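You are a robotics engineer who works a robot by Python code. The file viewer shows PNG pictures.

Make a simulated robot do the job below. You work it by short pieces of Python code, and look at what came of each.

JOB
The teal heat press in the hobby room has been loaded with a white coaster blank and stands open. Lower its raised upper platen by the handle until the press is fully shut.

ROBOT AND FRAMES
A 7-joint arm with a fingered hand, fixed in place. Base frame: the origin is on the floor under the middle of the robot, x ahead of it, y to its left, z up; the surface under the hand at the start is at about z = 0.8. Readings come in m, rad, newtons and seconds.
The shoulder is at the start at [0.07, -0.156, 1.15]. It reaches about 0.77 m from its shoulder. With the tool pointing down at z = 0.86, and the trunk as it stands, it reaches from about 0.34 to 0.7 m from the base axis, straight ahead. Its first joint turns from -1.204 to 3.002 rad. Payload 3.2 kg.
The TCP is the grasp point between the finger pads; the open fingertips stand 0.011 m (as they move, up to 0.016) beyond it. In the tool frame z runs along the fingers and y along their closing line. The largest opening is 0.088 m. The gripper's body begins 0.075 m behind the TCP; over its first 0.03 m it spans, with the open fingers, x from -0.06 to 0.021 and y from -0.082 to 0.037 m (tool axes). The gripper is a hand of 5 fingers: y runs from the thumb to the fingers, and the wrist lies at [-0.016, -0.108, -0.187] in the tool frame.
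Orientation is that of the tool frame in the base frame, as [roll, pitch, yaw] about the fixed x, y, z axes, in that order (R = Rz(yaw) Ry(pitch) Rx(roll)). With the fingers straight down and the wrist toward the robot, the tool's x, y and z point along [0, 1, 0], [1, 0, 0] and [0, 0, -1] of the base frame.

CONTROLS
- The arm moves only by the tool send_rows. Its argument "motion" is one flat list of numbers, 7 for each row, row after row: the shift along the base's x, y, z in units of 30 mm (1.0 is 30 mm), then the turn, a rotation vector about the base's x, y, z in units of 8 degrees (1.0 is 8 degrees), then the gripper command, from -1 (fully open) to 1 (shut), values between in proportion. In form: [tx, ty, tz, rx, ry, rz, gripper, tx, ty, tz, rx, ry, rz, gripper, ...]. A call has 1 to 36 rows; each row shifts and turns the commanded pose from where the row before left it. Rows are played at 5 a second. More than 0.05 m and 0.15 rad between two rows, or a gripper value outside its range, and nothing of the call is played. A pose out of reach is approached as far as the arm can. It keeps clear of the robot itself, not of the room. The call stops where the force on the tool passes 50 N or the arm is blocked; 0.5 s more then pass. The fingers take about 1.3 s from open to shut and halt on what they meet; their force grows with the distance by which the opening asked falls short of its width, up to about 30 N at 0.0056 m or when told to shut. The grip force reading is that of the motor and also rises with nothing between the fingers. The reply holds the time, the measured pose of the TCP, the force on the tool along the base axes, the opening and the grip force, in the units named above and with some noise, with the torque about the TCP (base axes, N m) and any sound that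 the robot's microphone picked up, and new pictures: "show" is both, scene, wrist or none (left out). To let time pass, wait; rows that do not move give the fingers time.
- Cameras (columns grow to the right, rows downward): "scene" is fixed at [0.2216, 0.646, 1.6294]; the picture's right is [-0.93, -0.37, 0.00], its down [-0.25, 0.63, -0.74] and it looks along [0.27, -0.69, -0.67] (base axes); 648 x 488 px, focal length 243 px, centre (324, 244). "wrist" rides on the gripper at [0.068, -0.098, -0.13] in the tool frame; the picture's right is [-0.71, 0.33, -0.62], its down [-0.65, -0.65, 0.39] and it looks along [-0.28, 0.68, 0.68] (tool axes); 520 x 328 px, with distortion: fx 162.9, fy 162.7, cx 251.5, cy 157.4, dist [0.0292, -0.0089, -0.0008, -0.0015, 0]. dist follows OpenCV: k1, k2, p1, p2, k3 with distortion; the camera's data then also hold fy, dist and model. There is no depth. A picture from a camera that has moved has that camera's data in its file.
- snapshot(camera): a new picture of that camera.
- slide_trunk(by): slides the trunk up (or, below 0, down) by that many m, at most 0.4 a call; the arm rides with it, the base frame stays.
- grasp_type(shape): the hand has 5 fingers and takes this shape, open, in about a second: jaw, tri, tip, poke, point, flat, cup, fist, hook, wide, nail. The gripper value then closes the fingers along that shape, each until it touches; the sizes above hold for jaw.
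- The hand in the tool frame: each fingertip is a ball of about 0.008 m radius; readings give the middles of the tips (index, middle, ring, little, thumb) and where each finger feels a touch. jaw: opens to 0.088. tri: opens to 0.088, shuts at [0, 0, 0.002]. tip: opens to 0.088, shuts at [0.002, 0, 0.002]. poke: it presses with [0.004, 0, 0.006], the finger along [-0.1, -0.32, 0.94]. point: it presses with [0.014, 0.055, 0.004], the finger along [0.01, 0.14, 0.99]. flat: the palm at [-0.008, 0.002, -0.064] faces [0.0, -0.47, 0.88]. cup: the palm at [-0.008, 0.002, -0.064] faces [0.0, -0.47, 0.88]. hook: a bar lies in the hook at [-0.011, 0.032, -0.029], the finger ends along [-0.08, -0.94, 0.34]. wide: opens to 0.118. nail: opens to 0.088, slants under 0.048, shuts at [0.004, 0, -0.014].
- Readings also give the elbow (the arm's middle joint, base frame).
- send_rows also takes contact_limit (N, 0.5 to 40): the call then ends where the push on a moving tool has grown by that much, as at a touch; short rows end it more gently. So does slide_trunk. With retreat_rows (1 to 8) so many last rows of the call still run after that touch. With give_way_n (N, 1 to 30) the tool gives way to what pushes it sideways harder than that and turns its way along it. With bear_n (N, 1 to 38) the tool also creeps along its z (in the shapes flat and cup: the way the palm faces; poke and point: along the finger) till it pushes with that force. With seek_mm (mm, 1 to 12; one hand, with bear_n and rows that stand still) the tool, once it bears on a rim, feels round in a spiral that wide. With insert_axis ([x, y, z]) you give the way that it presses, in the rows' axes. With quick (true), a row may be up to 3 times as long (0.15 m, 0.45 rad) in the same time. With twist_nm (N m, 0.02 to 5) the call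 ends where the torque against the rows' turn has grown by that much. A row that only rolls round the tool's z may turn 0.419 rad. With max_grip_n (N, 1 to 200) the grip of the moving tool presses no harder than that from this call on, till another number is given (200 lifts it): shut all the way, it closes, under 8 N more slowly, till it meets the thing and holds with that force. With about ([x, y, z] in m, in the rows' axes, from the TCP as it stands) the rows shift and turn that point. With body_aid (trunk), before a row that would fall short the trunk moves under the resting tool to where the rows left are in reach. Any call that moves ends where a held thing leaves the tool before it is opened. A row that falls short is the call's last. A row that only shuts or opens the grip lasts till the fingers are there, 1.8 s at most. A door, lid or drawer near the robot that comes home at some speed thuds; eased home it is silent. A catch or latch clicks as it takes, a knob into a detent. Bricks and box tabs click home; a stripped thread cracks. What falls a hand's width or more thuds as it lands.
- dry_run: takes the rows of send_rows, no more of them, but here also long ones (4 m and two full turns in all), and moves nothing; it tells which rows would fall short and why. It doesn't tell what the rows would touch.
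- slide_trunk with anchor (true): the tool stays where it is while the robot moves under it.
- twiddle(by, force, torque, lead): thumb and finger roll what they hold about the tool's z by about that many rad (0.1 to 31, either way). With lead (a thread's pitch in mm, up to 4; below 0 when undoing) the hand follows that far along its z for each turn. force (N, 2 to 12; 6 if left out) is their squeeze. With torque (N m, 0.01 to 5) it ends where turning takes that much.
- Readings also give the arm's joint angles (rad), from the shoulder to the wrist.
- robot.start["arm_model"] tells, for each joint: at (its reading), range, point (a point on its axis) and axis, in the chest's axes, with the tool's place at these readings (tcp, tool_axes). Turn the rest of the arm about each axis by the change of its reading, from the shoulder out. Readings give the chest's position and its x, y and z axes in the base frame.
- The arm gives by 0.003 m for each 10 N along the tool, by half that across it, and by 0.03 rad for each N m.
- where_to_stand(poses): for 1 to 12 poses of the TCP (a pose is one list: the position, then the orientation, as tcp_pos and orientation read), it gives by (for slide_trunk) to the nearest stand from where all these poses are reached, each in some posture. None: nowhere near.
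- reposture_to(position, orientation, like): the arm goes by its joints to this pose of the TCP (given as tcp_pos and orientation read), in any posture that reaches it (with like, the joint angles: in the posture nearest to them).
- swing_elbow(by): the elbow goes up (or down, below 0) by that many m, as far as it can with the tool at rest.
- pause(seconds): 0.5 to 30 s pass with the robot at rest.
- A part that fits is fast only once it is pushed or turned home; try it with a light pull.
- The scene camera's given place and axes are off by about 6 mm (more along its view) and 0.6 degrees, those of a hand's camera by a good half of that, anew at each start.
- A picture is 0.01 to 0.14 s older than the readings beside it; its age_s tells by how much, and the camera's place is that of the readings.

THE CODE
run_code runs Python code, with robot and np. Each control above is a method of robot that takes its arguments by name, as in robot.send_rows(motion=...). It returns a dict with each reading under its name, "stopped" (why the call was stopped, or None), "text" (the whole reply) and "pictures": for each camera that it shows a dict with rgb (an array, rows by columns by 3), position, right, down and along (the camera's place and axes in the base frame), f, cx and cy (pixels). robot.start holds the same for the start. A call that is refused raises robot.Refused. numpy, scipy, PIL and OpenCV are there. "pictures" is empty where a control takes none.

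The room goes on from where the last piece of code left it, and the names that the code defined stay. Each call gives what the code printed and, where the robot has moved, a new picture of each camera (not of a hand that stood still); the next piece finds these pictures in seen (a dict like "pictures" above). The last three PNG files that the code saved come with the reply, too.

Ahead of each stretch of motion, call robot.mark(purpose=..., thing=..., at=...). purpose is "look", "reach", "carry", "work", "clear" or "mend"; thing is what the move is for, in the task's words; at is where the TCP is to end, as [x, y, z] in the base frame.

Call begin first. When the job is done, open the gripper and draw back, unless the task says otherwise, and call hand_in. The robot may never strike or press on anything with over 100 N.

Request:
begin()

```text
The code runs in /workdir/runs/start0.
clock: 0.0
tcp_pos: [0.3803, -0.3887, 1.3389]
orientation: [-3.14, -0.001, 1.569]
wrist_force: [-1.2, -0.5, 0.5]
torque: [-0.01, 0.01, 0.04]
finger_gap: 0.0878
gripper_force: 0.0
shape: jaw
fingertips: [[0.0088, 0.0494, -0.0006], [-0.0095, 0.0515, 0.0036], [-0.0285, 0.0506, -0.0009], [-0.046, 0.0468, -0.0204], [0.0, -0.0523, 0.0019]]
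joint angles: [2.674, -0.105, -1.534, 1.138, -1.983, 1.766, 2.073]
elbow: [0.1828, -0.1591, 1.3697]
trunk travel left (down, up): [-0.775, 0.065]
chest position: [0.0, -0.0014, 1.1495]
chest axes: [[1.0, -0.0002, -0.0003], [0.0002, 1.0, 0.0014], [0.0003, -0.0014, 1.0]]
at 0 s; pictures: scene, wrist
```

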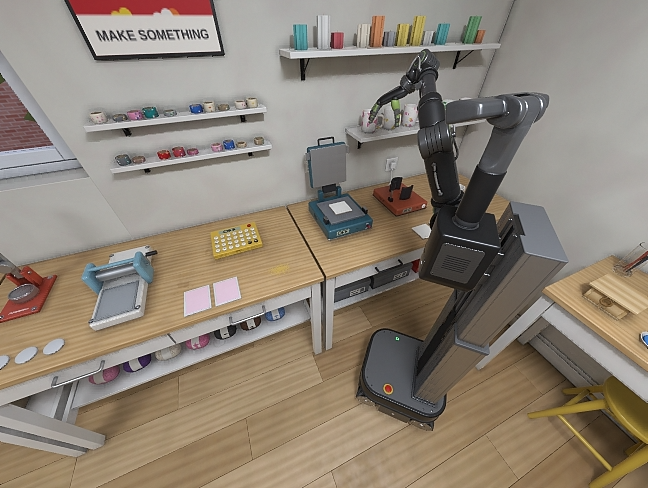

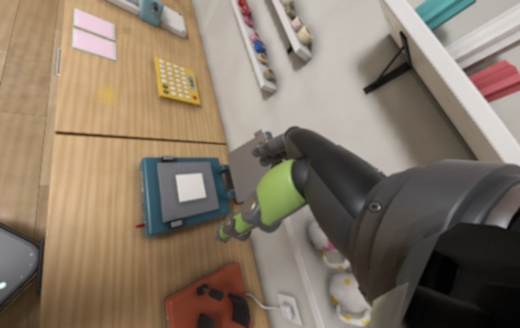

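```python
import numpy as np, cv2
from PIL import Image
s=robot.start
print(s.keys())
for k,p in s['pictures'].items():
    print(k,{a:(b if a!='rgb' else b.shape) for a,b in p.items()})
print(s['arm_model'])
sc=s['pictures']['scene']['rgb']
wr=s['pictures']['wrist']['rgb']
Image.fromarray(sc[120:260,280:420]).resize((1120,1120),Image.BICUBIC).save('sc_crop.png')
Image.fromarray(wr[100:270,110:330]).resize((1320,1020),Image.BICUBIC).save('wr_crop.png')
```

```text
dict_keys(['stopped', 'text', 'clock', 'tcp_pos', 'orientation', 'wrist_force', 'torque', 'finger_gap', 'gripper_force', 'shape', 'fingertips', 'joint angles', 'elbow', 'trunk travel left (down, up)', 'chest position', 'chest axes', 'pictures', 'arm_model'])
scene {'position': array([0.2216, 0.646 , 1.6294]), 'right': array([-0.9301, -0.3674,  0.    ]), 'down': array([-0.2478,  0.6273, -0.7383]), 'along': array([ 0.2713, -0.6866, -0.6745]), 'f': 243.1, 'cx': 324.0, 'cy': 244.0, 'age_s': 0.044, 'rgb': (488, 648, 3)}
wrist {'position': array([ 0.2825, -0.3207,  1.4706]), 'right': array([ 0.3327, -0.708 ,  0.6229]), 'down': array([-0.6539, -0.6492, -0.3886]), 'along': array([ 0.6795, -0.2779, -0.6789]), 'f': 162.9, 'cx': 251.5, 'cy': 157.4, 'fy': 162.7, 'dist': array([ 0.0292, -0.0089, -0.0008, -0.0015,  0.    ]), 'model': 'radial', 'age_s': 0.027, 'rgb': (328, 520, 3)}
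{'at': [2.67315, -0.1042, -1.53467, 1.13865, -1.98269, 1.76697, 2.0731], 'range': [[-1.15192, 2.96706], [-0.40143, 2.56563], [-2.56563, 2.56563], [0.03491, 2.51327], [-2.86234, 2.86234], [-2.00713, 2.00713], [-3.00197, 3.00197]], 'point': [[0.0696, -0.0884, 0.0004], [0.0696, -0.1541, 0.0005], [0.1031, -0.1462, 0.0667], [0.1834, -0.1559, 0.2232], [0.219, -0.2246, 0.2878], [0.2725, -0.4011, 0.3788], [0.3056, -0.4012, 0.3349]], 'axis': [[0.0, -1.0, 0.0014], [0.8925, -0.0006, -0.4511], [0.4487, 0.1052, 0.8875], [0.8902, 0.0353, -0.4543], [0.2598, -0.8583, 0.4424], [0.6994, 0.4832, 0.5267], [0.6024, -0.002, -0.7982]], 'slides': [False, False, False, False, False, False, False], 'tcp': [0.3804, -0.3854, 0.192], 'tool_axes': [[-0.0004, 1.0, -0.0028], [1.0, 0.0004, 0.0008], [0.0008, -0.0028, -1.0]]}
at 0 s; pictures: sc_crop.png, wr_crop.png
```

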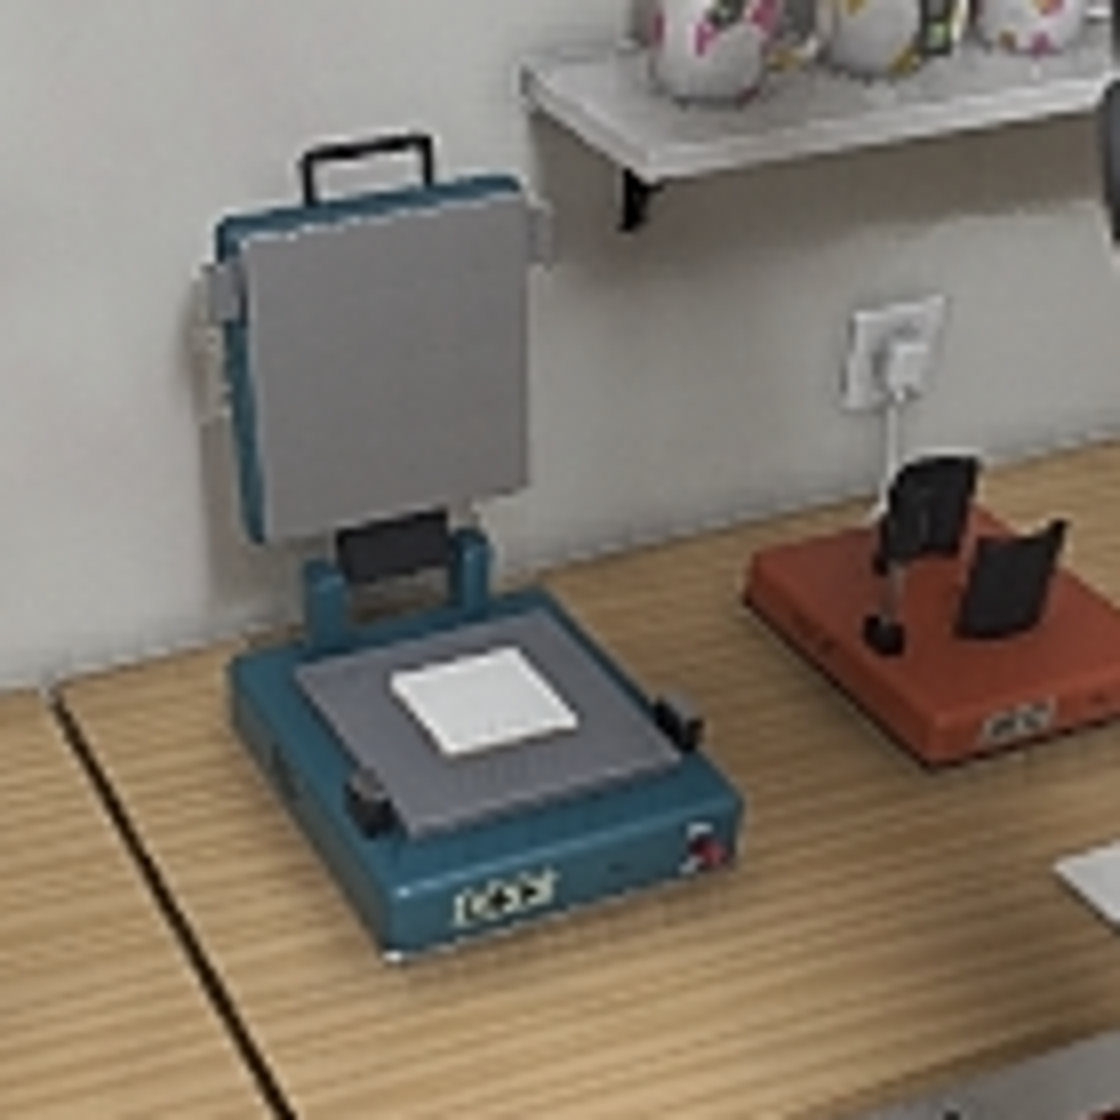

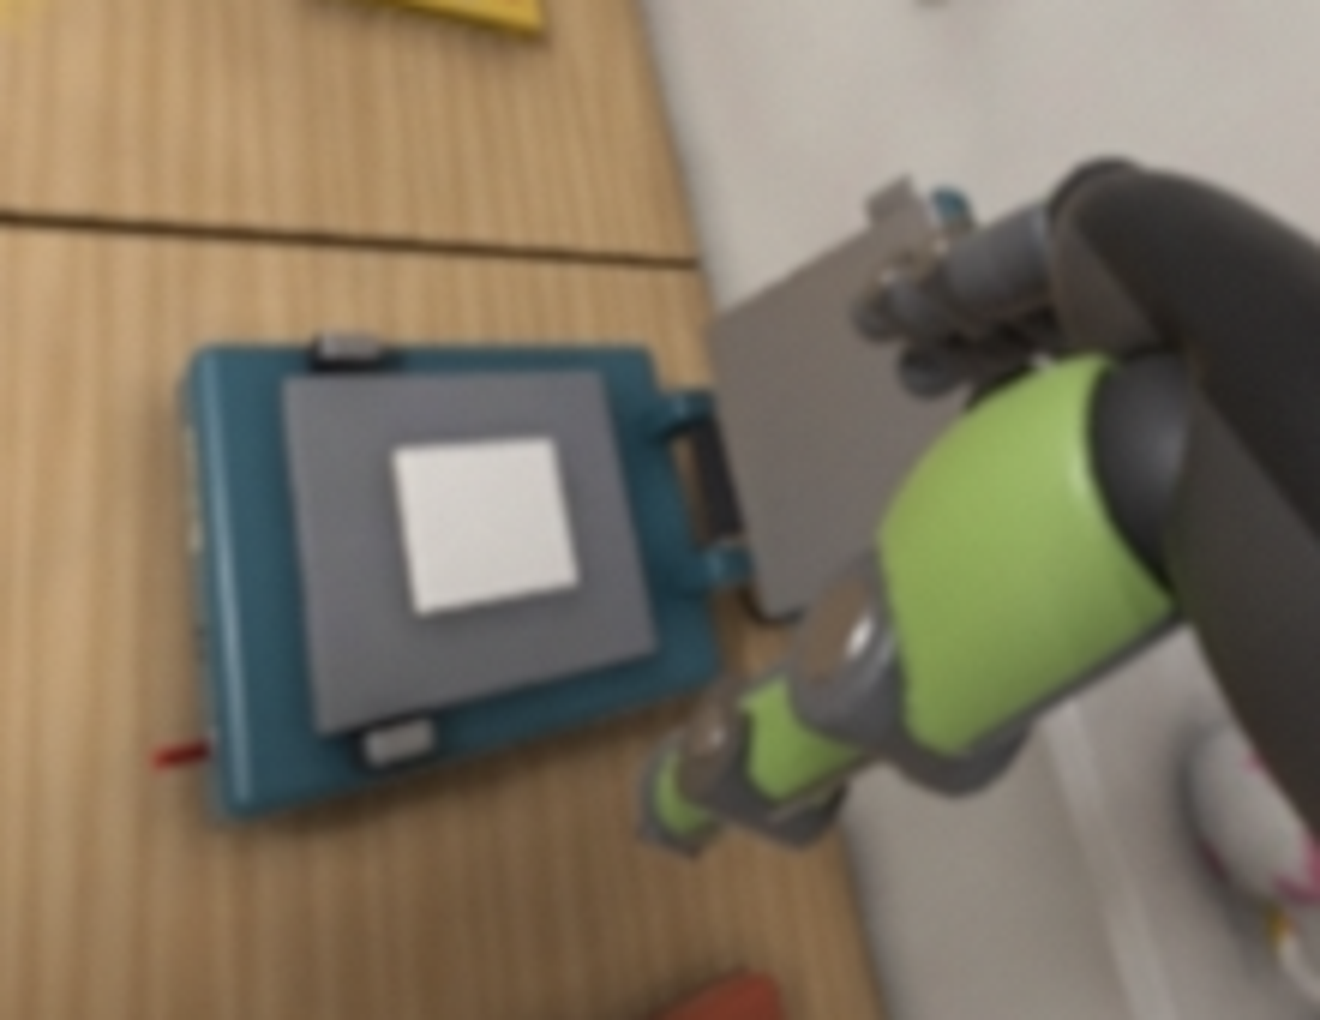

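```python
def avg(cam,n=8):
    ims=[];p=None
    for i in range(n):
        r=robot.snapshot(camera=cam)
        p=r['pictures'][cam]; ims.append(p['rgb'].astype(float))
    p=dict(p); p['rgb']=np.clip(np.mean(ims,0),0,255).astype(np.uint8)
    return p
S0=avg('scene'); W0=avg('wrist')
def ray(p,u,v):
    if 'dist' in p:
        K=np.array([[p['f'],0,p['cx']],[0,p['fy'],p['cy']],[0,0,1]])
        x,y=cv2.undistortPoints(np.array([[[u,v]]],float),K,np.array(p['dist']))[0,0]
    else:
        x,y=(u-p['cx'])/p['f'],(v-p['cy'])/p['f']
    d=np.array(p['along'])+x*np.array(p['right'])+y*np.array(p['down'])
    return np.array(p['position']),d/np.linalg.norm(d)
def proj(p,X):
    X=np.atleast_2d(X)-np.array(p['position'])
    c=np.stack([X@np.array(p['right']),X@np.array(p['down']),X@np.array(p['along'])],1)
    if 'dist' in p:
        K=np.array([[p['f'],0,p['cx']],[0,p['fy'],p['cy']],[0,0,1]])
        return cv2.projectPoints(c,np.zeros(3),np.zeros(3),K,np.array(p['dist']))[0][:,0]
    return np.stack([p['cx']+p['f']*c[:,0]/c[:,2],p['cy']+p['f']*c[:,1]/c[:,2]],1)
def tri(rays):
    A=np.zeros((3,3));b=np.zeros(3)
    for o,d in rays:
        M=np.eye(3)-np.outer(d,d);A+=M;b+=M@o
    X=np.linalg.solve(A,b)
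    return X,[np.linalg.norm((np.eye(3)-np.outer(d,d))@(X-o)) for o,d in rays]
def onz(p,u,v,z):
    o,d=ray(p,u,v);return o+d*(z-o[2])/d[2]
cs=lambda u,v:(280+(u+.5)/8-.5,120+(v+.5)/8-.5)
cw=lambda u,v:(110+(u+.5)/6-.5,100+(v+.5)/6-.5)
pairs={'cBL':((390,678),(553,438)),'cBR':((515,645),(578,583)),'cFR':((580,722),(417,615)),'cFL':((447,757),(393,448)),
'pBL':((293,668),(600,372)),'pBR':((545,610),(657,652)),'pFR':((685,762),(318,733)),'pFL':((410,835),(283,378)),
'uBL':((268,540),(708,322)),'uBR':((528,488),(768,618)),'seam':((52,693),(700,265)),'tabL':((240,262),(908,178))}
for k,(a,b) in pairs.items():
    X,e=tri([ray(S0,*cs(*a)),ray(W0,*cw(*b))]);print(k,X.round(3),np.round(e,4))
Image.fromarray(S0['rgb'][128:208,292:362]).resize((1120,1280),Image.LANCZOS).save('sc_crop.png')
Image.fromarray(W0['rgb'][110:220,200:310]).resize((1100,1100),Image.LANCZOS).save('wr_crop.png')
Image.fromarray(S0['rgb']).resize((1620,1220),Image.LANCZOS).save('sc_full.png')
```

```text
cBL [ 0.609 -0.398  0.902] [0.0007 0.0007]
cBR [ 0.541 -0.463  0.905] [0.0014 0.0014]
cFR [ 0.475 -0.398  0.9  ] [0.001 0.001]
cFL [ 0.543 -0.329  0.899] [0.0012 0.0012]
pBL [ 0.679 -0.398  0.892] [0.0021 0.0021]
pBR [ 0.54  -0.534  0.893] [0.0014 0.0014]
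pFR [ 0.404 -0.396  0.889] [0.0007 0.0007]
pFL [ 0.543 -0.26   0.887] [0.0003 0.0003]
uBL [ 0.707 -0.424  0.972] [0.0004 0.0004]
uBR [ 0.565 -0.558  0.971] [0.0026 0.0026]
seam [ 0.891 -0.422  0.807] [0.0009 0.0009]
tabL [ 0.725 -0.433  1.156] [0.0008 0.0008]
at 0 s; pictures: sc_crop.png, wr_crop.png, sc_full.png
```

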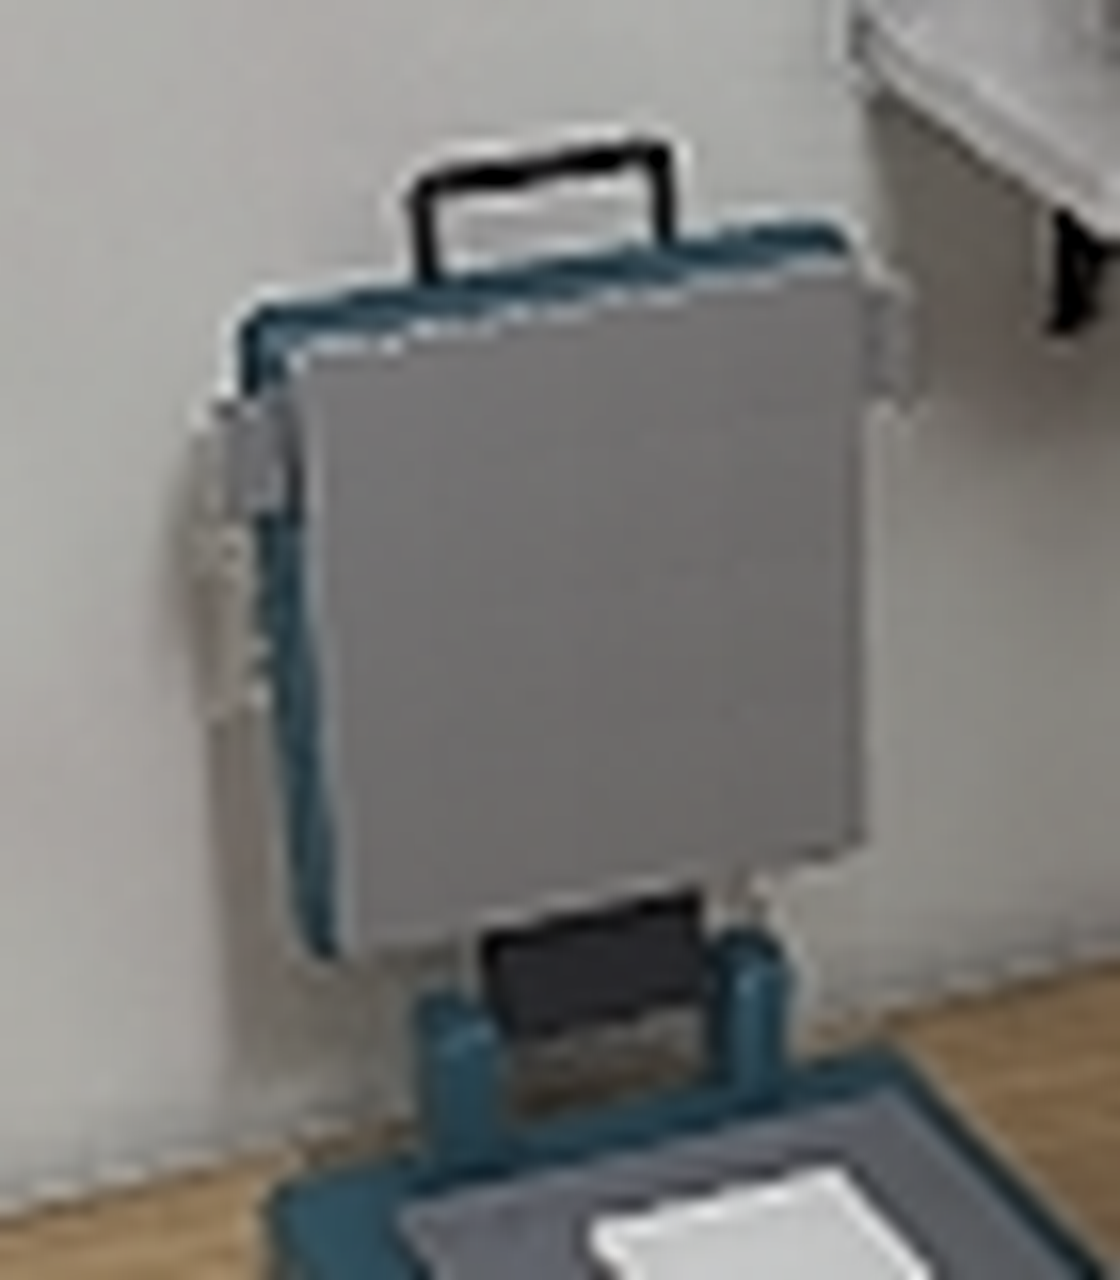

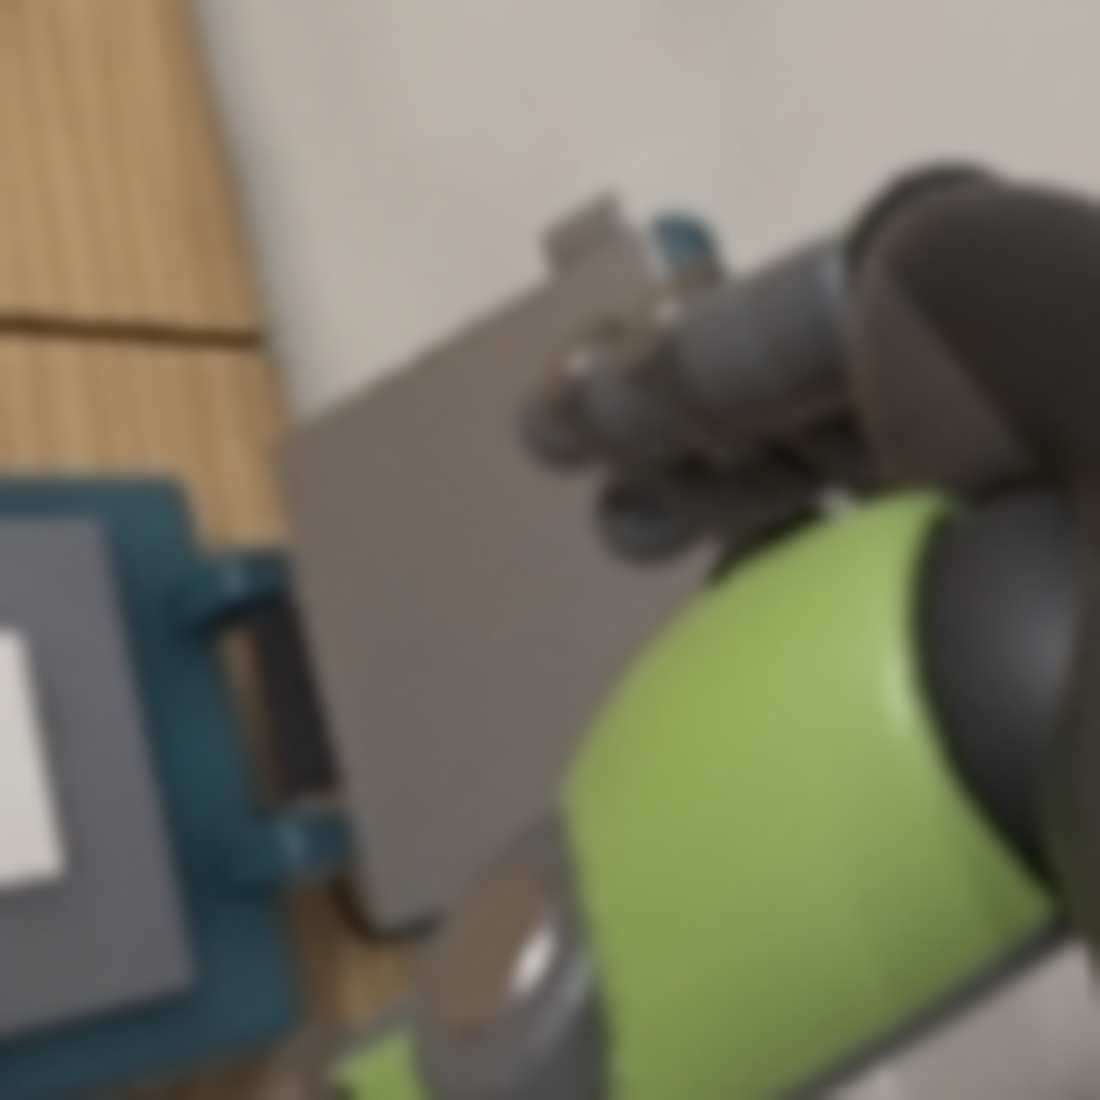

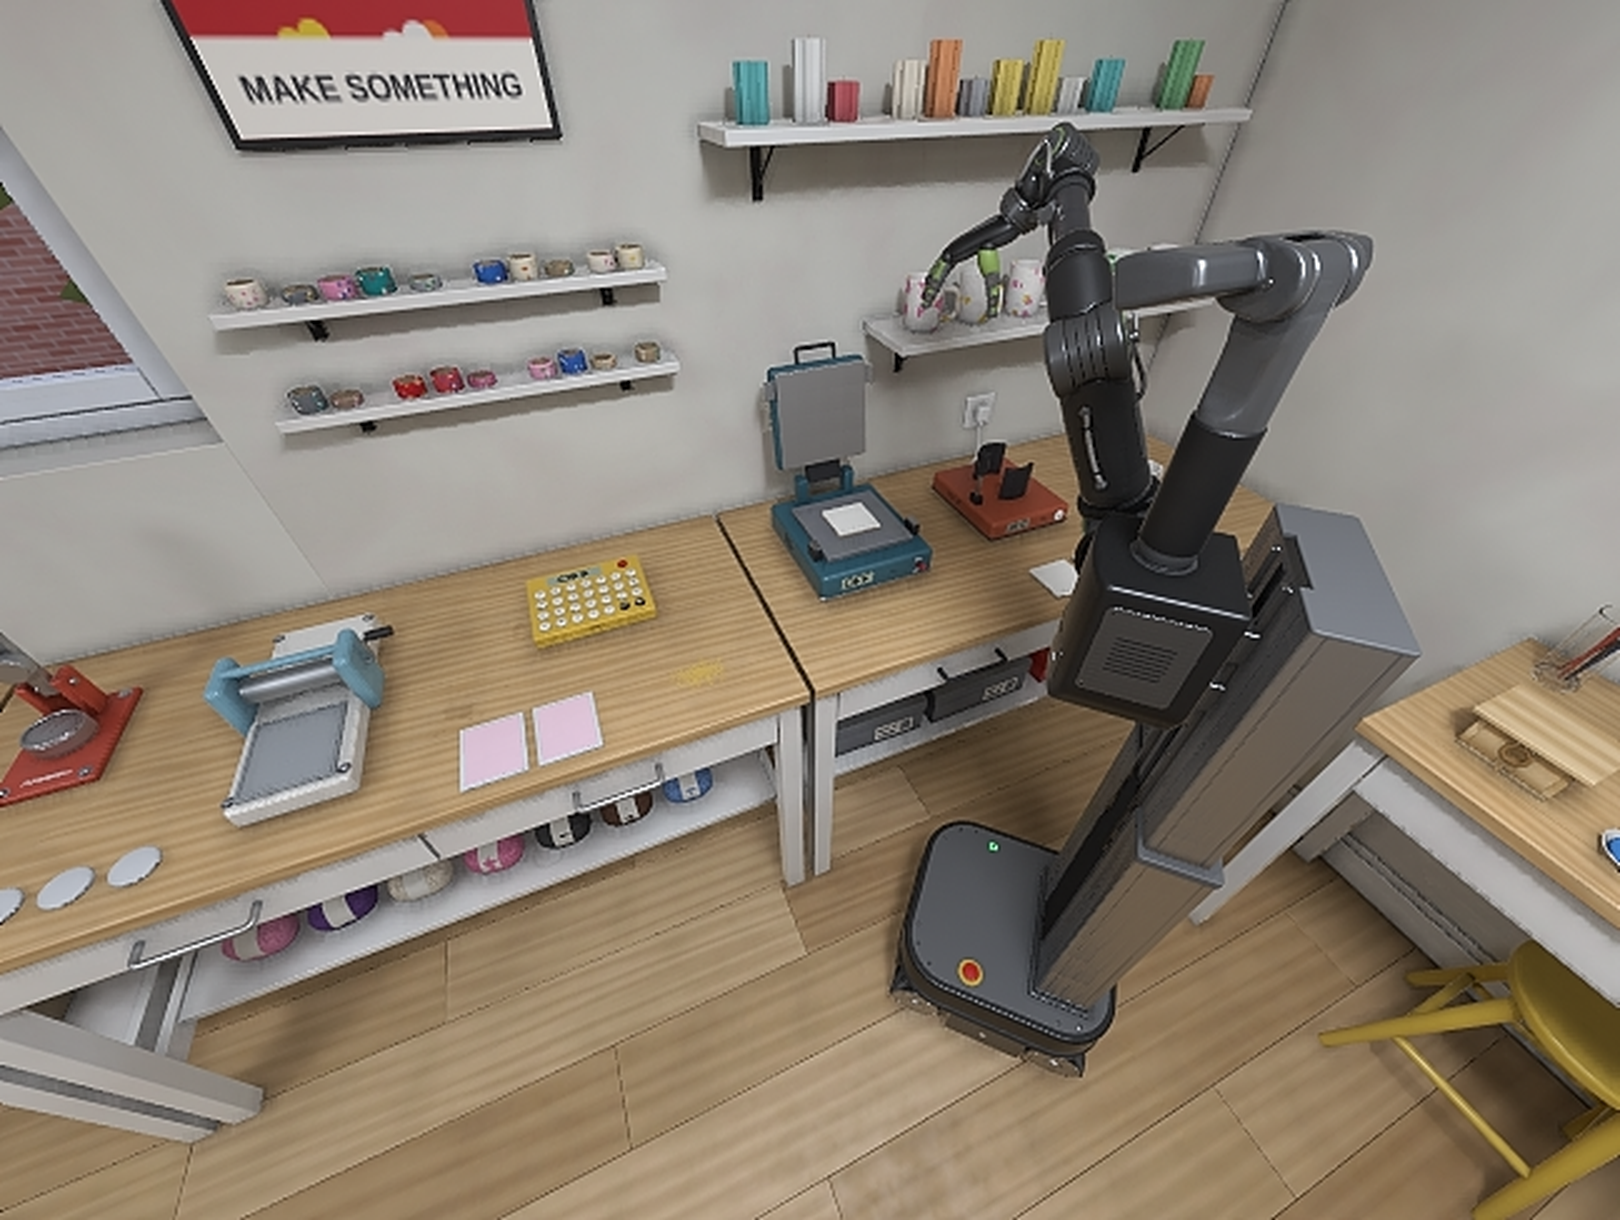

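```python
C=np.array([0.5415,-0.397,0.]); ang=np.radians(-45)
B=np.array([np.cos(ang),np.sin(ang),0]); L=np.array([-np.sin(ang),np.cos(ang),0]); Z=np.array([0,0,1.])
toP=lambda X:np.array([(X-C)@B,(X-C)@L,X[2]])
toW=lambda a,s,z:C+a*B+s*L+z*Z
def ons(p,u,v,s):
    o,d=ray(p,u,v);t=(s-(o-C)@L)/(d@L);return toP(o+t*d)
def ona(p,u,v,a):
    o,d=ray(p,u,v);t=(a-(o-C)@B)/(d@B);return toP(o+t*d)
c16=lambda u,v:(292+(u+.5)/16-.5,128+(v+.5)/16-.5)
w10=lambda u,v:(200+(u+.5)/10-.5,110+(v+.5)/10-.5)
def sym(p,l,r):
    best=None
    for s in np.arange(0.005,0.16,0.0002):
        A=ons(p,*l,s);Bq=ons(p,*r,-s)
        e=np.hypot(A[0]-Bq[0],A[2]-Bq[2])
        if best is None or e<best[0]:best=(e,A,Bq)
    return best
for k,(l,r) in {'handle':((425,190),(660,152)),'legs':((430,280),(665,240)),'utop':((300,358),(862,265)),'ubot':((345,950),(865,840)),'shell':((245,318),(835,228)),'posts':((455,1010),(750,950)),'arm':((485,935),(700,895)),'armb':((505,1035),(705,995))}.items():
    e,A,Bq=sym(S0,c16(*l),c16(*r));print(k,round(e,4),A.round(3),Bq.round(3))
for k,(a,b) in pairs.items():
    X,e=tri([ray(S0,*cs(*a)),ray(W0,*cw(*b))]);print(k,toP(X).round(3))
for k,(a,b) in {'postL':((455,1015),(245,580)),'postR':((750,955),(310,840)),'shellL':((250,320),(690,225)),'tabtop':((232,405),(612,195)),'tabbot':((240,515),(543,238)),'uBL':((345,950),(278,442)),'uBR':((865,840),(385,930))}.items():
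    X,e=tri([ray(S0,*c16(*a)),ray(W0,*w10(*b))]);print(k,toP(X).round(3),np.round(e,4))
print('tcp',toP(np.array(s['tcp_pos'])), 'shoulder',toP(np.array([0.07,-0.156,1.15])))
# shelves
for k,uv in {'shelf front-left':cs(650,165),'shelf back-left':cs(523,65)}.items():
    for a in (0.15,0.2,0.265): print(k,ona(S0,*uv,a).round(3))
```

```text
handle 0.0006 [0.196 0.041 1.195] [ 0.197 -0.041  1.196]
legs 0.0008 [0.192 0.041 1.169] [ 0.192 -0.041  1.17 ]
utop 0.0004 [0.162 0.097 1.164] [ 0.161 -0.097  1.164]
ubot 0.0005 [0.137 0.098 0.973] [ 0.137 -0.098  0.973]
shell 0.0016 [0.193 0.103 1.166] [ 0.193 -0.103  1.164]
posts 0.0018 [0.141 0.057 0.939] [ 0.14  -0.057  0.937]
arm 0.0022 [0.151 0.041 0.959] [ 0.15  -0.041  0.957]
armb 0.0017 [0.139 0.039 0.926] [ 0.139 -0.039  0.924]
cBL [0.048 0.047 0.902]
cBR [ 0.046 -0.047  0.905]
cFR [-0.047 -0.048  0.9  ]
cFL [-0.047  0.049  0.899]
pBL [0.098 0.096 0.892]
pBR [ 0.096 -0.097  0.893]
pFR [-0.098 -0.097  0.889]
pFL [-0.096  0.098  0.887]
uBL [0.136 0.098 0.972]
uBR [ 0.13  -0.097  0.971]
seam [0.265 0.229 0.807]
tabL [0.155 0.104 1.156]
postL [0.135 0.055 0.935] [0.0056 0.0056]
postR [ 0.133 -0.056  0.937] [0.0028 0.0028]
shellL [0.194 0.099 1.16 ] [0.0046 0.0046]
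tabtop [0.172 0.115 1.146] [0.0024 0.0024]
tabbot [0.168 0.116 1.113] [0.0021 0.0021]
uBL [0.136 0.097 0.972] [0.0017 0.0017]
uBR [ 0.131 -0.097  0.974] [0.0028 0.0028]
tcp [-0.1198546  -0.10811663  1.3389    ] shoulder [-0.50381358 -0.16298811  1.15      ]
shelf front-left [ 0.15  -0.18   1.175]
shelf front-left [ 0.2   -0.211  1.155]
shelf front-left [ 0.265 -0.252  1.129]
shelf back-left [ 0.15  -0.083  1.248]
shelf back-left [ 0.2   -0.11   1.231]
shelf back-left [ 0.265 -0.144  1.209]
at 0 s; pictures: none, as the robot has not moved
```

```python
from scipy.spatial.transform import Rotation as Rot, Slerp
def Rtool(phi,yaw=0.):
    f=np.radians(phi)
    z=np.sin(f)*B-np.cos(f)*Z; y=np.cos(f)*B+np.sin(f)*Z; x=np.cross(y,z)
    return Rot.from_rotvec(Z*np.radians(yaw)).as_matrix()@np.stack([x,y,z],1)
def pose_of(r): return np.array(r['tcp_pos']),Rot.from_euler('xyz',r['orientation']).as_matrix()
def rows_from(p0,R0,poses):
    out=[]
    for p,R,g in poses:
        out+=list((p-p0)/0.03)+list(Rot.from_matrix(R@R0.T).as_rotvec()/np.radians(8))+[g]
        p0,R0=p,R
    return [float(x) for x in out]
H=np.array([0.147,0.922]); hb=np.array([0.196,1.195])
rad=np.linalg.norm(hb-H); th0=np.degrees(np.arctan2(hb[1]-H[1],-(hb[0]-H[0])));print(rad,th0)
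def arc(th,s=0.0,r=None):
    r=rad if r is None else r
    t=np.radians(th);return toW(H[0]-r*np.cos(t),s,H[1]+r*np.sin(t))
p0,R0=pose_of(s)
for f0,f1 in [(30,70),(35,75),(40,80),(45,80),(50,85)]:
    Rg=Rtool(f0)
    ps=[(arc(th0)-0.08*Rg[:,2],Rg,0.)]
    for t in np.linspace(0,1,11):
        ps.append((arc(th0+(2.5-th0)*t),Rtool(f0+(f1-f0)*t),0.))
    r=robot.dry_run(motion=rows_from(p0,R0,ps));print(f0,f1,r['text'])
    print(robot.where_to_stand(poses=[list(map(float,p))+list(map(float,Rot.from_matrix(R).as_euler('xyz'))) for p,R,g in ps])['text'])
```

```text
0.2773625785862253 100.17551084304321
30 70 would fall short: row 1, 2, 6, 7, 8, 9, 10, 11, 12 (row 1: joint 7 at its end (1 is at the shoulder); short by 0.011 m and 0.035 rad; another posture of the arm reaches the last pose; with body_aid the robot looks for a place from which the rows are in reach)
fingertips at the last pose, as now bent (base frame): [[0.468, -0.309, 0.983], [0.457, -0.326, 0.984], [0.442, -0.335, 0.984], [0.415, -0.334, 0.987], [0.439, -0.293, 0.886]]
by: None
35 75 would fall short: row 2, 5, 6, 7, 8, 9, 10, 11, 12 (row 2: joint 7 at its end (1 is at the shoulder); short by 0.04 m and 0.0 rad; another posture of the arm reaches the last pose; with body_aid the robot looks for a place from which the rows are in reach)
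fingertips at the last pose, as now bent (base frame): [[0.465, -0.306, 0.984], [0.454, -0.322, 0.985], [0.439, -0.332, 0.985], [0.412, -0.331, 0.987], [0.442, -0.296, 0.885]]
by: None
40 80 would fall short: row 5, 6, 7, 8, 9, 10, 11, 12 (row 5: the arm would meet the robot's body; short by 0.022 m and 0.035 rad; another posture of the arm reaches the last pose; with body_aid the robot looks for a place from which the rows are in reach)
fingertips at the last pose, as now bent (base frame): [[0.462, -0.303, 0.985], [0.451, -0.319, 0.987], [0.436, -0.329, 0.986], [0.409, -0.328, 0.986], [0.445, -0.299, 0.884]]
by: None
45 80 would fall short: row 5, 6, 7, 8, 9, 10, 11, 12 (row 5: the arm would meet the robot's body; short by 0.024 m and 0.035 rad; another posture of the arm reaches the last pose; with body_aid the robot looks for a place from which the rows are in reach)
fingertips at the last pose, as now bent (base frame): [[0.462, -0.303, 0.985], [0.451, -0.32, 0.987], [0.436, -0.329, 0.986], [0.409, -0.328, 0.986], [0.445, -0.299, 0.884]]
by: 0.0
50 85 would fall short: row 10, 11, 12 (row 10: joint 6, 7 at its end (1 is at the shoulder); short by 0.023 m and 0.035 rad; another posture of the arm reaches the last pose; with body_aid the robot looks for a place from which the rows are in reach)
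fingertips at the last pose, as now bent (base frame): [[0.459, -0.3, 0.986], [0.448, -0.316, 0.987], [0.433, -0.326, 0.987], [0.406, -0.325, 0.985], [0.448, -0.302, 0.884]]
by: 0.0
at 0 s; pictures: scene, wrist
```

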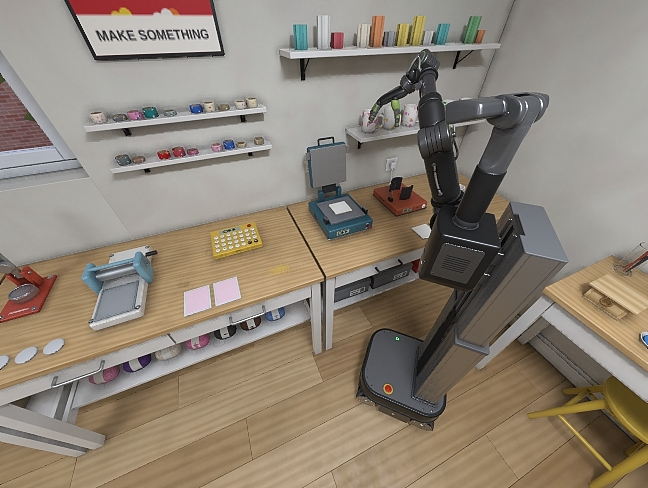

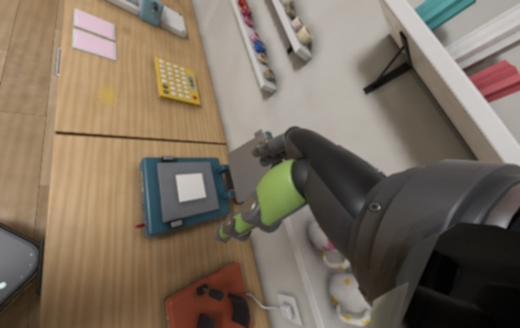

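```python
from scipy.optimize import least_squares
am=s['arm_model']; q0=np.array(am['at']); rng=np.array(am['range']); PT=np.array(am['point']); AX=np.array(am['axis']); AX/=np.linalg.norm(AX,axis=1)[:,None]
TA=np.array(am['tool_axes']).T; TC=np.array(am['tcp'])
chest=np.array(s['chest position']); CA=np.array(s['chest axes']).T
def rod(a,t):
    K=np.array([[0,-a[2],a[1]],[a[2],0,-a[0]],[-a[1],a[0],0]]);return np.eye(3)+np.sin(t)*K+(1-np.cos(t))*K@K
def fk(q,dz=0.,full=False):
    R=np.eye(3);t=np.zeros(3);pts=[]
    for i in range(7):
        pts.append(R@PT[i]+t)
        Ri=rod(AX[i],q[i]-q0[i]); ti=PT[i]-Ri@PT[i]
        t=R@ti+t; R=R@Ri
    p=chest+CA@(R@TC+t)+[0,0,dz]; RR=CA@R@TA
    if full: return p,RR,[chest+CA@x+[0,0,dz] for x in pts]
    return p,RR
print(fk(np.array(s['joint angles'])))
def ik(p,R,qs,dz=0.,w=0.003,m=0.05,qref=None):
    qref=qs if qref is None else qref
    def f(q):
        pp,RR=fk(q,dz)
        return np.r_[(pp-p),0.2*Rot.from_matrix(RR@R.T).as_rotvec(),w*(q-qref)]
    lo,hi=rng[:,0]+m,rng[:,1]-m
    r=least_squares(f,np.clip(qs,lo+1e-4,hi-1e-4),bounds=(lo,hi),xtol=1e-6,ftol=1e-8,max_nfev=80)
    return r.x,np.linalg.norm(r.fun[:6])
rs=np.random.default_rng(0)
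def sols(p,R,dz=0.,n=40):
    out=[]
    for i in range(n):
        q,e=ik(p,R,rs.uniform(rng[:,0],rng[:,1]),dz,w=0.0003)
        if e<0.001: out.append(q)
    return out
np.set_printoptions(precision=3,suppress=True,linewidth=150)
for nm,(p,R) in {'grasp40':(arc(th0),Rtool(40)),'mid':(arc(50),Rtool(58)),'end75':(arc(2.5),Rtool(75))}.items():
    print(nm)
    for q in sorted(sols(p,R,0.04),key=lambda q:(q[4]>0,q[2])):
        print(q,'elbow',fk(q,0.04,True)[2][3])
```

```text
(array([ 0.38056777, -0.386943  ,  1.34133086]), array([[-8.80846353e-04,  9.99998942e-01,  1.50666091e-03],
       [ 9.99999454e-01,  8.83021296e-04, -3.21089860e-03],
       [-3.21184705e-03,  1.50522716e-03, -9.99998975e-01]]))
grasp40
[-1.014  2.282 -2.389  0.857 -2.3   -0.648  1.324] elbow [ 0.23  -0.331  1.266]
[-1.101  2.234 -2.177  0.857 -2.396 -0.691  1.255] elbow [ 0.229 -0.337  1.253]
[ 2.048  0.12  -0.947  0.857 -2.561  0.101 -2.952] elbow [ 0.294 -0.208  1.287]
[ 2.067  0.134 -0.905  0.857 -2.779  0.093 -2.779] elbow [ 0.292 -0.211  1.29 ]
[ 2.069  0.136 -0.899  0.857 -2.812  0.092 -2.752] elbow [ 0.292 -0.211  1.291]
[ 2.105  0.166 -0.812  0.858 -0.2   -0.089  0.825] elbow [ 0.287 -0.217  1.296]
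[ 2.254  0.392 -0.322  0.858 -1.551 -0.273  1.632] elbow [ 0.262 -0.259  1.312]
[ 2.118  0.868  0.781  0.858 -2.314 -0.654  1.314] elbow [ 0.23  -0.332  1.264]
[ 1.976  0.932  1.105  0.858 -2.456 -0.716  1.211] elbow [ 0.229 -0.34   1.245]
[ 1.953  0.938  1.154  0.858 -2.476 -0.724  1.196] elbow [ 0.229 -0.341  1.242]
[ 1.631  0.957  1.788  0.858 -2.722 -0.805  1.003] elbow [ 0.234 -0.343  1.206]
[ 1.521  0.935  2.011  0.858 -2.812 -0.826  0.93 ] elbow [ 0.238 -0.34   1.193]
[ 2.011  0.095 -1.031  0.857  0.91  -0.126 -0.05 ] elbow [ 0.298 -0.203  1.281]
[ 2.282  0.521 -0.073  0.857  1.354  0.382 -1.545] elbow [ 0.25  -0.281  1.309]
[ 2.255  0.707  0.313  0.858  1.079  0.528 -1.667] elbow [ 0.237 -0.31   1.292]
[ 2.252  0.716  0.333  0.858  1.066  0.534 -1.674] elbow [ 0.237 -0.312  1.291]
[ 2.246  0.727  0.36   0.858  1.05   0.543 -1.683] elbow [ 0.236 -0.313  1.289]
[ 1.821  0.961  1.419  0.858  0.562  0.763 -2.027] elbow [ 0.231 -0.343  1.227]
[ 1.742  0.964  1.572  0.858  0.503  0.782 -2.073] elbow [ 0.232 -0.344  1.218]
[ 1.712  0.963  1.63   0.858  0.48   0.788 -2.091] elbow [ 0.233 -0.344  1.215]
[ 1.469  0.918  2.122  0.858  0.283  0.835 -2.25 ] elbow [ 0.24  -0.338  1.187]
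[ 1.384  0.877  2.321  0.858  0.194  0.848 -2.322] elbow [ 0.245 -0.333  1.176]
[ 1.363  0.864  2.373  0.858  0.17   0.85  -2.342] elbow [ 0.246 -0.332  1.173]
[ 1.312  0.824  2.516  0.858  0.1    0.856 -2.4  ] elbow [ 0.25  -0.327  1.165]
mid
[-0.812  1.634 -2.509  2.216 -0.176  1.495 -1.392] elbow [ 0.109 -0.402  1.196]
[-1.102  1.618 -2.213  2.216 -0.188  1.491 -1.411] elbow [ 0.108 -0.403  1.19 ]
[ 2.71   0.18  -0.223  2.216 -2.621 -1.283  2.857] elbow [ 0.196 -0.206  1.399]
[ 2.787  0.599 -0.119  2.216 -2.812 -1.433  2.522] elbow [ 0.166 -0.298  1.371]
[ 2.708  1.418  0.226  2.216 -0.123  1.507 -1.311] elbow [ 0.113 -0.4    1.218]
[ 2.284  1.512  0.68   2.216 -0.179  1.494 -1.397] elbow [ 0.108 -0.403  1.194]
[ 2.105  1.522  0.862  2.216 -0.186  1.492 -1.408] elbow [ 0.108 -0.403  1.191]
[ 1.592  1.533  1.383  2.216 -0.2    1.488 -1.429] elbow [ 0.107 -0.403  1.185]
[ 1.526  1.533  1.449  2.216 -0.201  1.488 -1.431] elbow [ 0.107 -0.403  1.185]
[ 1.266  1.533  1.713  2.216 -0.206  1.486 -1.439] elbow [ 0.106 -0.403  1.182]
[ 1.223  1.533  1.755  2.216 -0.207  1.486 -1.441] elbow [ 0.106 -0.403  1.182]
[ 0.925  1.528  2.058  2.216 -0.214  1.483 -1.451] elbow [ 0.106 -0.403  1.179]
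[ 2.535 -0.351 -0.417  2.216  0.691  1.009  0.141] elbow [ 0.226 -0.081  1.37 ]
[ 2.535 -0.351 -0.417  2.216  0.691  1.009  0.141] elbow [ 0.226 -0.081  1.37 ]
[ 2.581 -0.246 -0.368  2.216  0.665  1.07   0.053] elbow [ 0.221 -0.105  1.382]
[ 2.59  -0.224 -0.358  2.216  0.659  1.083  0.035] elbow [ 0.22  -0.11   1.384]
[ 2.692  0.105 -0.244  2.216  0.551  1.25  -0.226] elbow [ 0.201 -0.188  1.4  ]
[ 2.699  0.135 -0.235  2.216  0.539  1.263 -0.249] elbow [ 0.199 -0.195  1.4  ]
[ 2.712  0.191 -0.22   2.216  0.517  1.288 -0.293] elbow [ 0.196 -0.209  1.399]
[ 2.772  0.503 -0.141  2.216  0.377  1.405 -0.542] elbow [ 0.173 -0.279  1.381]
[ 2.823  0.923 -0.042  2.216  0.157  1.5   -0.889] elbow [ 0.143 -0.354  1.323]
end75
[ 2.915  2.404 -0.513  1.834 -1.491  1.513 -1.203] elbow [ 0.05  -0.312  0.996]
[ 2.91   2.41  -0.505  1.834 -1.497  1.507 -1.203] elbow [ 0.049 -0.311  0.995]
[ 2.845  2.516 -0.394  1.834 -1.591  1.409 -1.206] elbow [ 0.034 -0.292  0.984]
[ 2.845  2.516 -0.394  1.834 -1.591  1.409 -1.206] elbow [ 0.034 -0.292  0.984]
[ 1.591 -0.351 -0.268  1.834 -1.939 -1.797 -2.796] elbow [ 0.306 -0.077  1.167]
[ 1.591 -0.351 -0.268  1.834 -1.939 -1.797 -2.796] elbow [ 0.306 -0.077  1.167]
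[ 1.591 -0.351 -0.268  1.834 -1.939 -1.797 -2.796] elbow [ 0.306 -0.077  1.167]
[ 1.591 -0.351 -0.268  1.834 -1.939 -1.797 -2.796] elbow [ 0.306 -0.077  1.167]
[ 1.591 -0.351 -0.267  1.834 -1.94  -1.797 -2.796] elbow [ 0.306 -0.077  1.167]
[ 1.606 -0.295 -0.228  1.834 -1.991 -1.842 -2.815] elbow [ 0.31  -0.089  1.171]
[ 1.626 -0.198 -0.164  1.834 -2.083 -1.916 -2.855] elbow [ 0.315 -0.111  1.176]
[ 1.635 -0.142 -0.128  1.834 -2.139 -1.957 -2.881] elbow [ 0.317 -0.124  1.178]
[ 0.536  1.063  1.666  1.834 -1.003  1.957 -1.053] elbow [ 0.146 -0.359  1.066]
[ 0.536  1.063  1.666  1.834 -1.003  1.957 -1.053] elbow [ 0.146 -0.359  1.066]
[ 0.536  1.063  1.666  1.834 -1.003  1.957 -1.053] elbow [ 0.146 -0.359  1.066]
[ 0.48   1.059  1.732  1.834 -1.03   1.937 -1.066] elbow [ 0.141 -0.359  1.062]
[ 0.237  1.021  2.019  1.834 -1.151  1.842 -1.119] elbow [ 0.117 -0.354  1.045]
[-0.116  0.852  2.467  1.834 -1.379  1.627 -1.187] elbow [ 0.071 -0.331  1.011]
[ 1.591 -0.351 -0.268  1.834  1.203  1.797  0.345] elbow [ 0.306 -0.077  1.167]
[ 1.605 -0.298 -0.23   1.834  1.153  1.84   0.327] elbow [ 0.31  -0.089  1.171]
[ 1.634 -0.142 -0.128  1.834  1.003  1.957  0.261] elbow [ 0.317 -0.124  1.178]
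[ 1.634 -0.142 -0.128  1.834  1.003  1.957  0.261] elbow [ 0.317 -0.124  1.178]
[ 1.634 -0.142 -0.128  1.834  1.003  1.957  0.26 ] elbow [ 0.317 -0.124  1.178]
[ 0.36   1.046  1.872  1.834  2.053 -1.893  2.049] elbow [ 0.13  -0.357  1.054]
[ 0.22   1.016  2.039  1.834  1.982 -1.834  2.02 ] elbow [ 0.115 -0.354  1.044]
[-0.068  0.889  2.401  1.834  1.802 -1.667  1.963] elbow [ 0.079 -0.336  1.017]
[-0.151  0.822  2.516  1.834  1.732 -1.596  1.949] elbow [ 0.065 -0.326  1.007]
[-0.151  0.822  2.516  1.834  1.732 -1.596  1.949] elbow [ 0.065 -0.326  1.007]
at 0 s; pictures: none, as the robot has not moved
```

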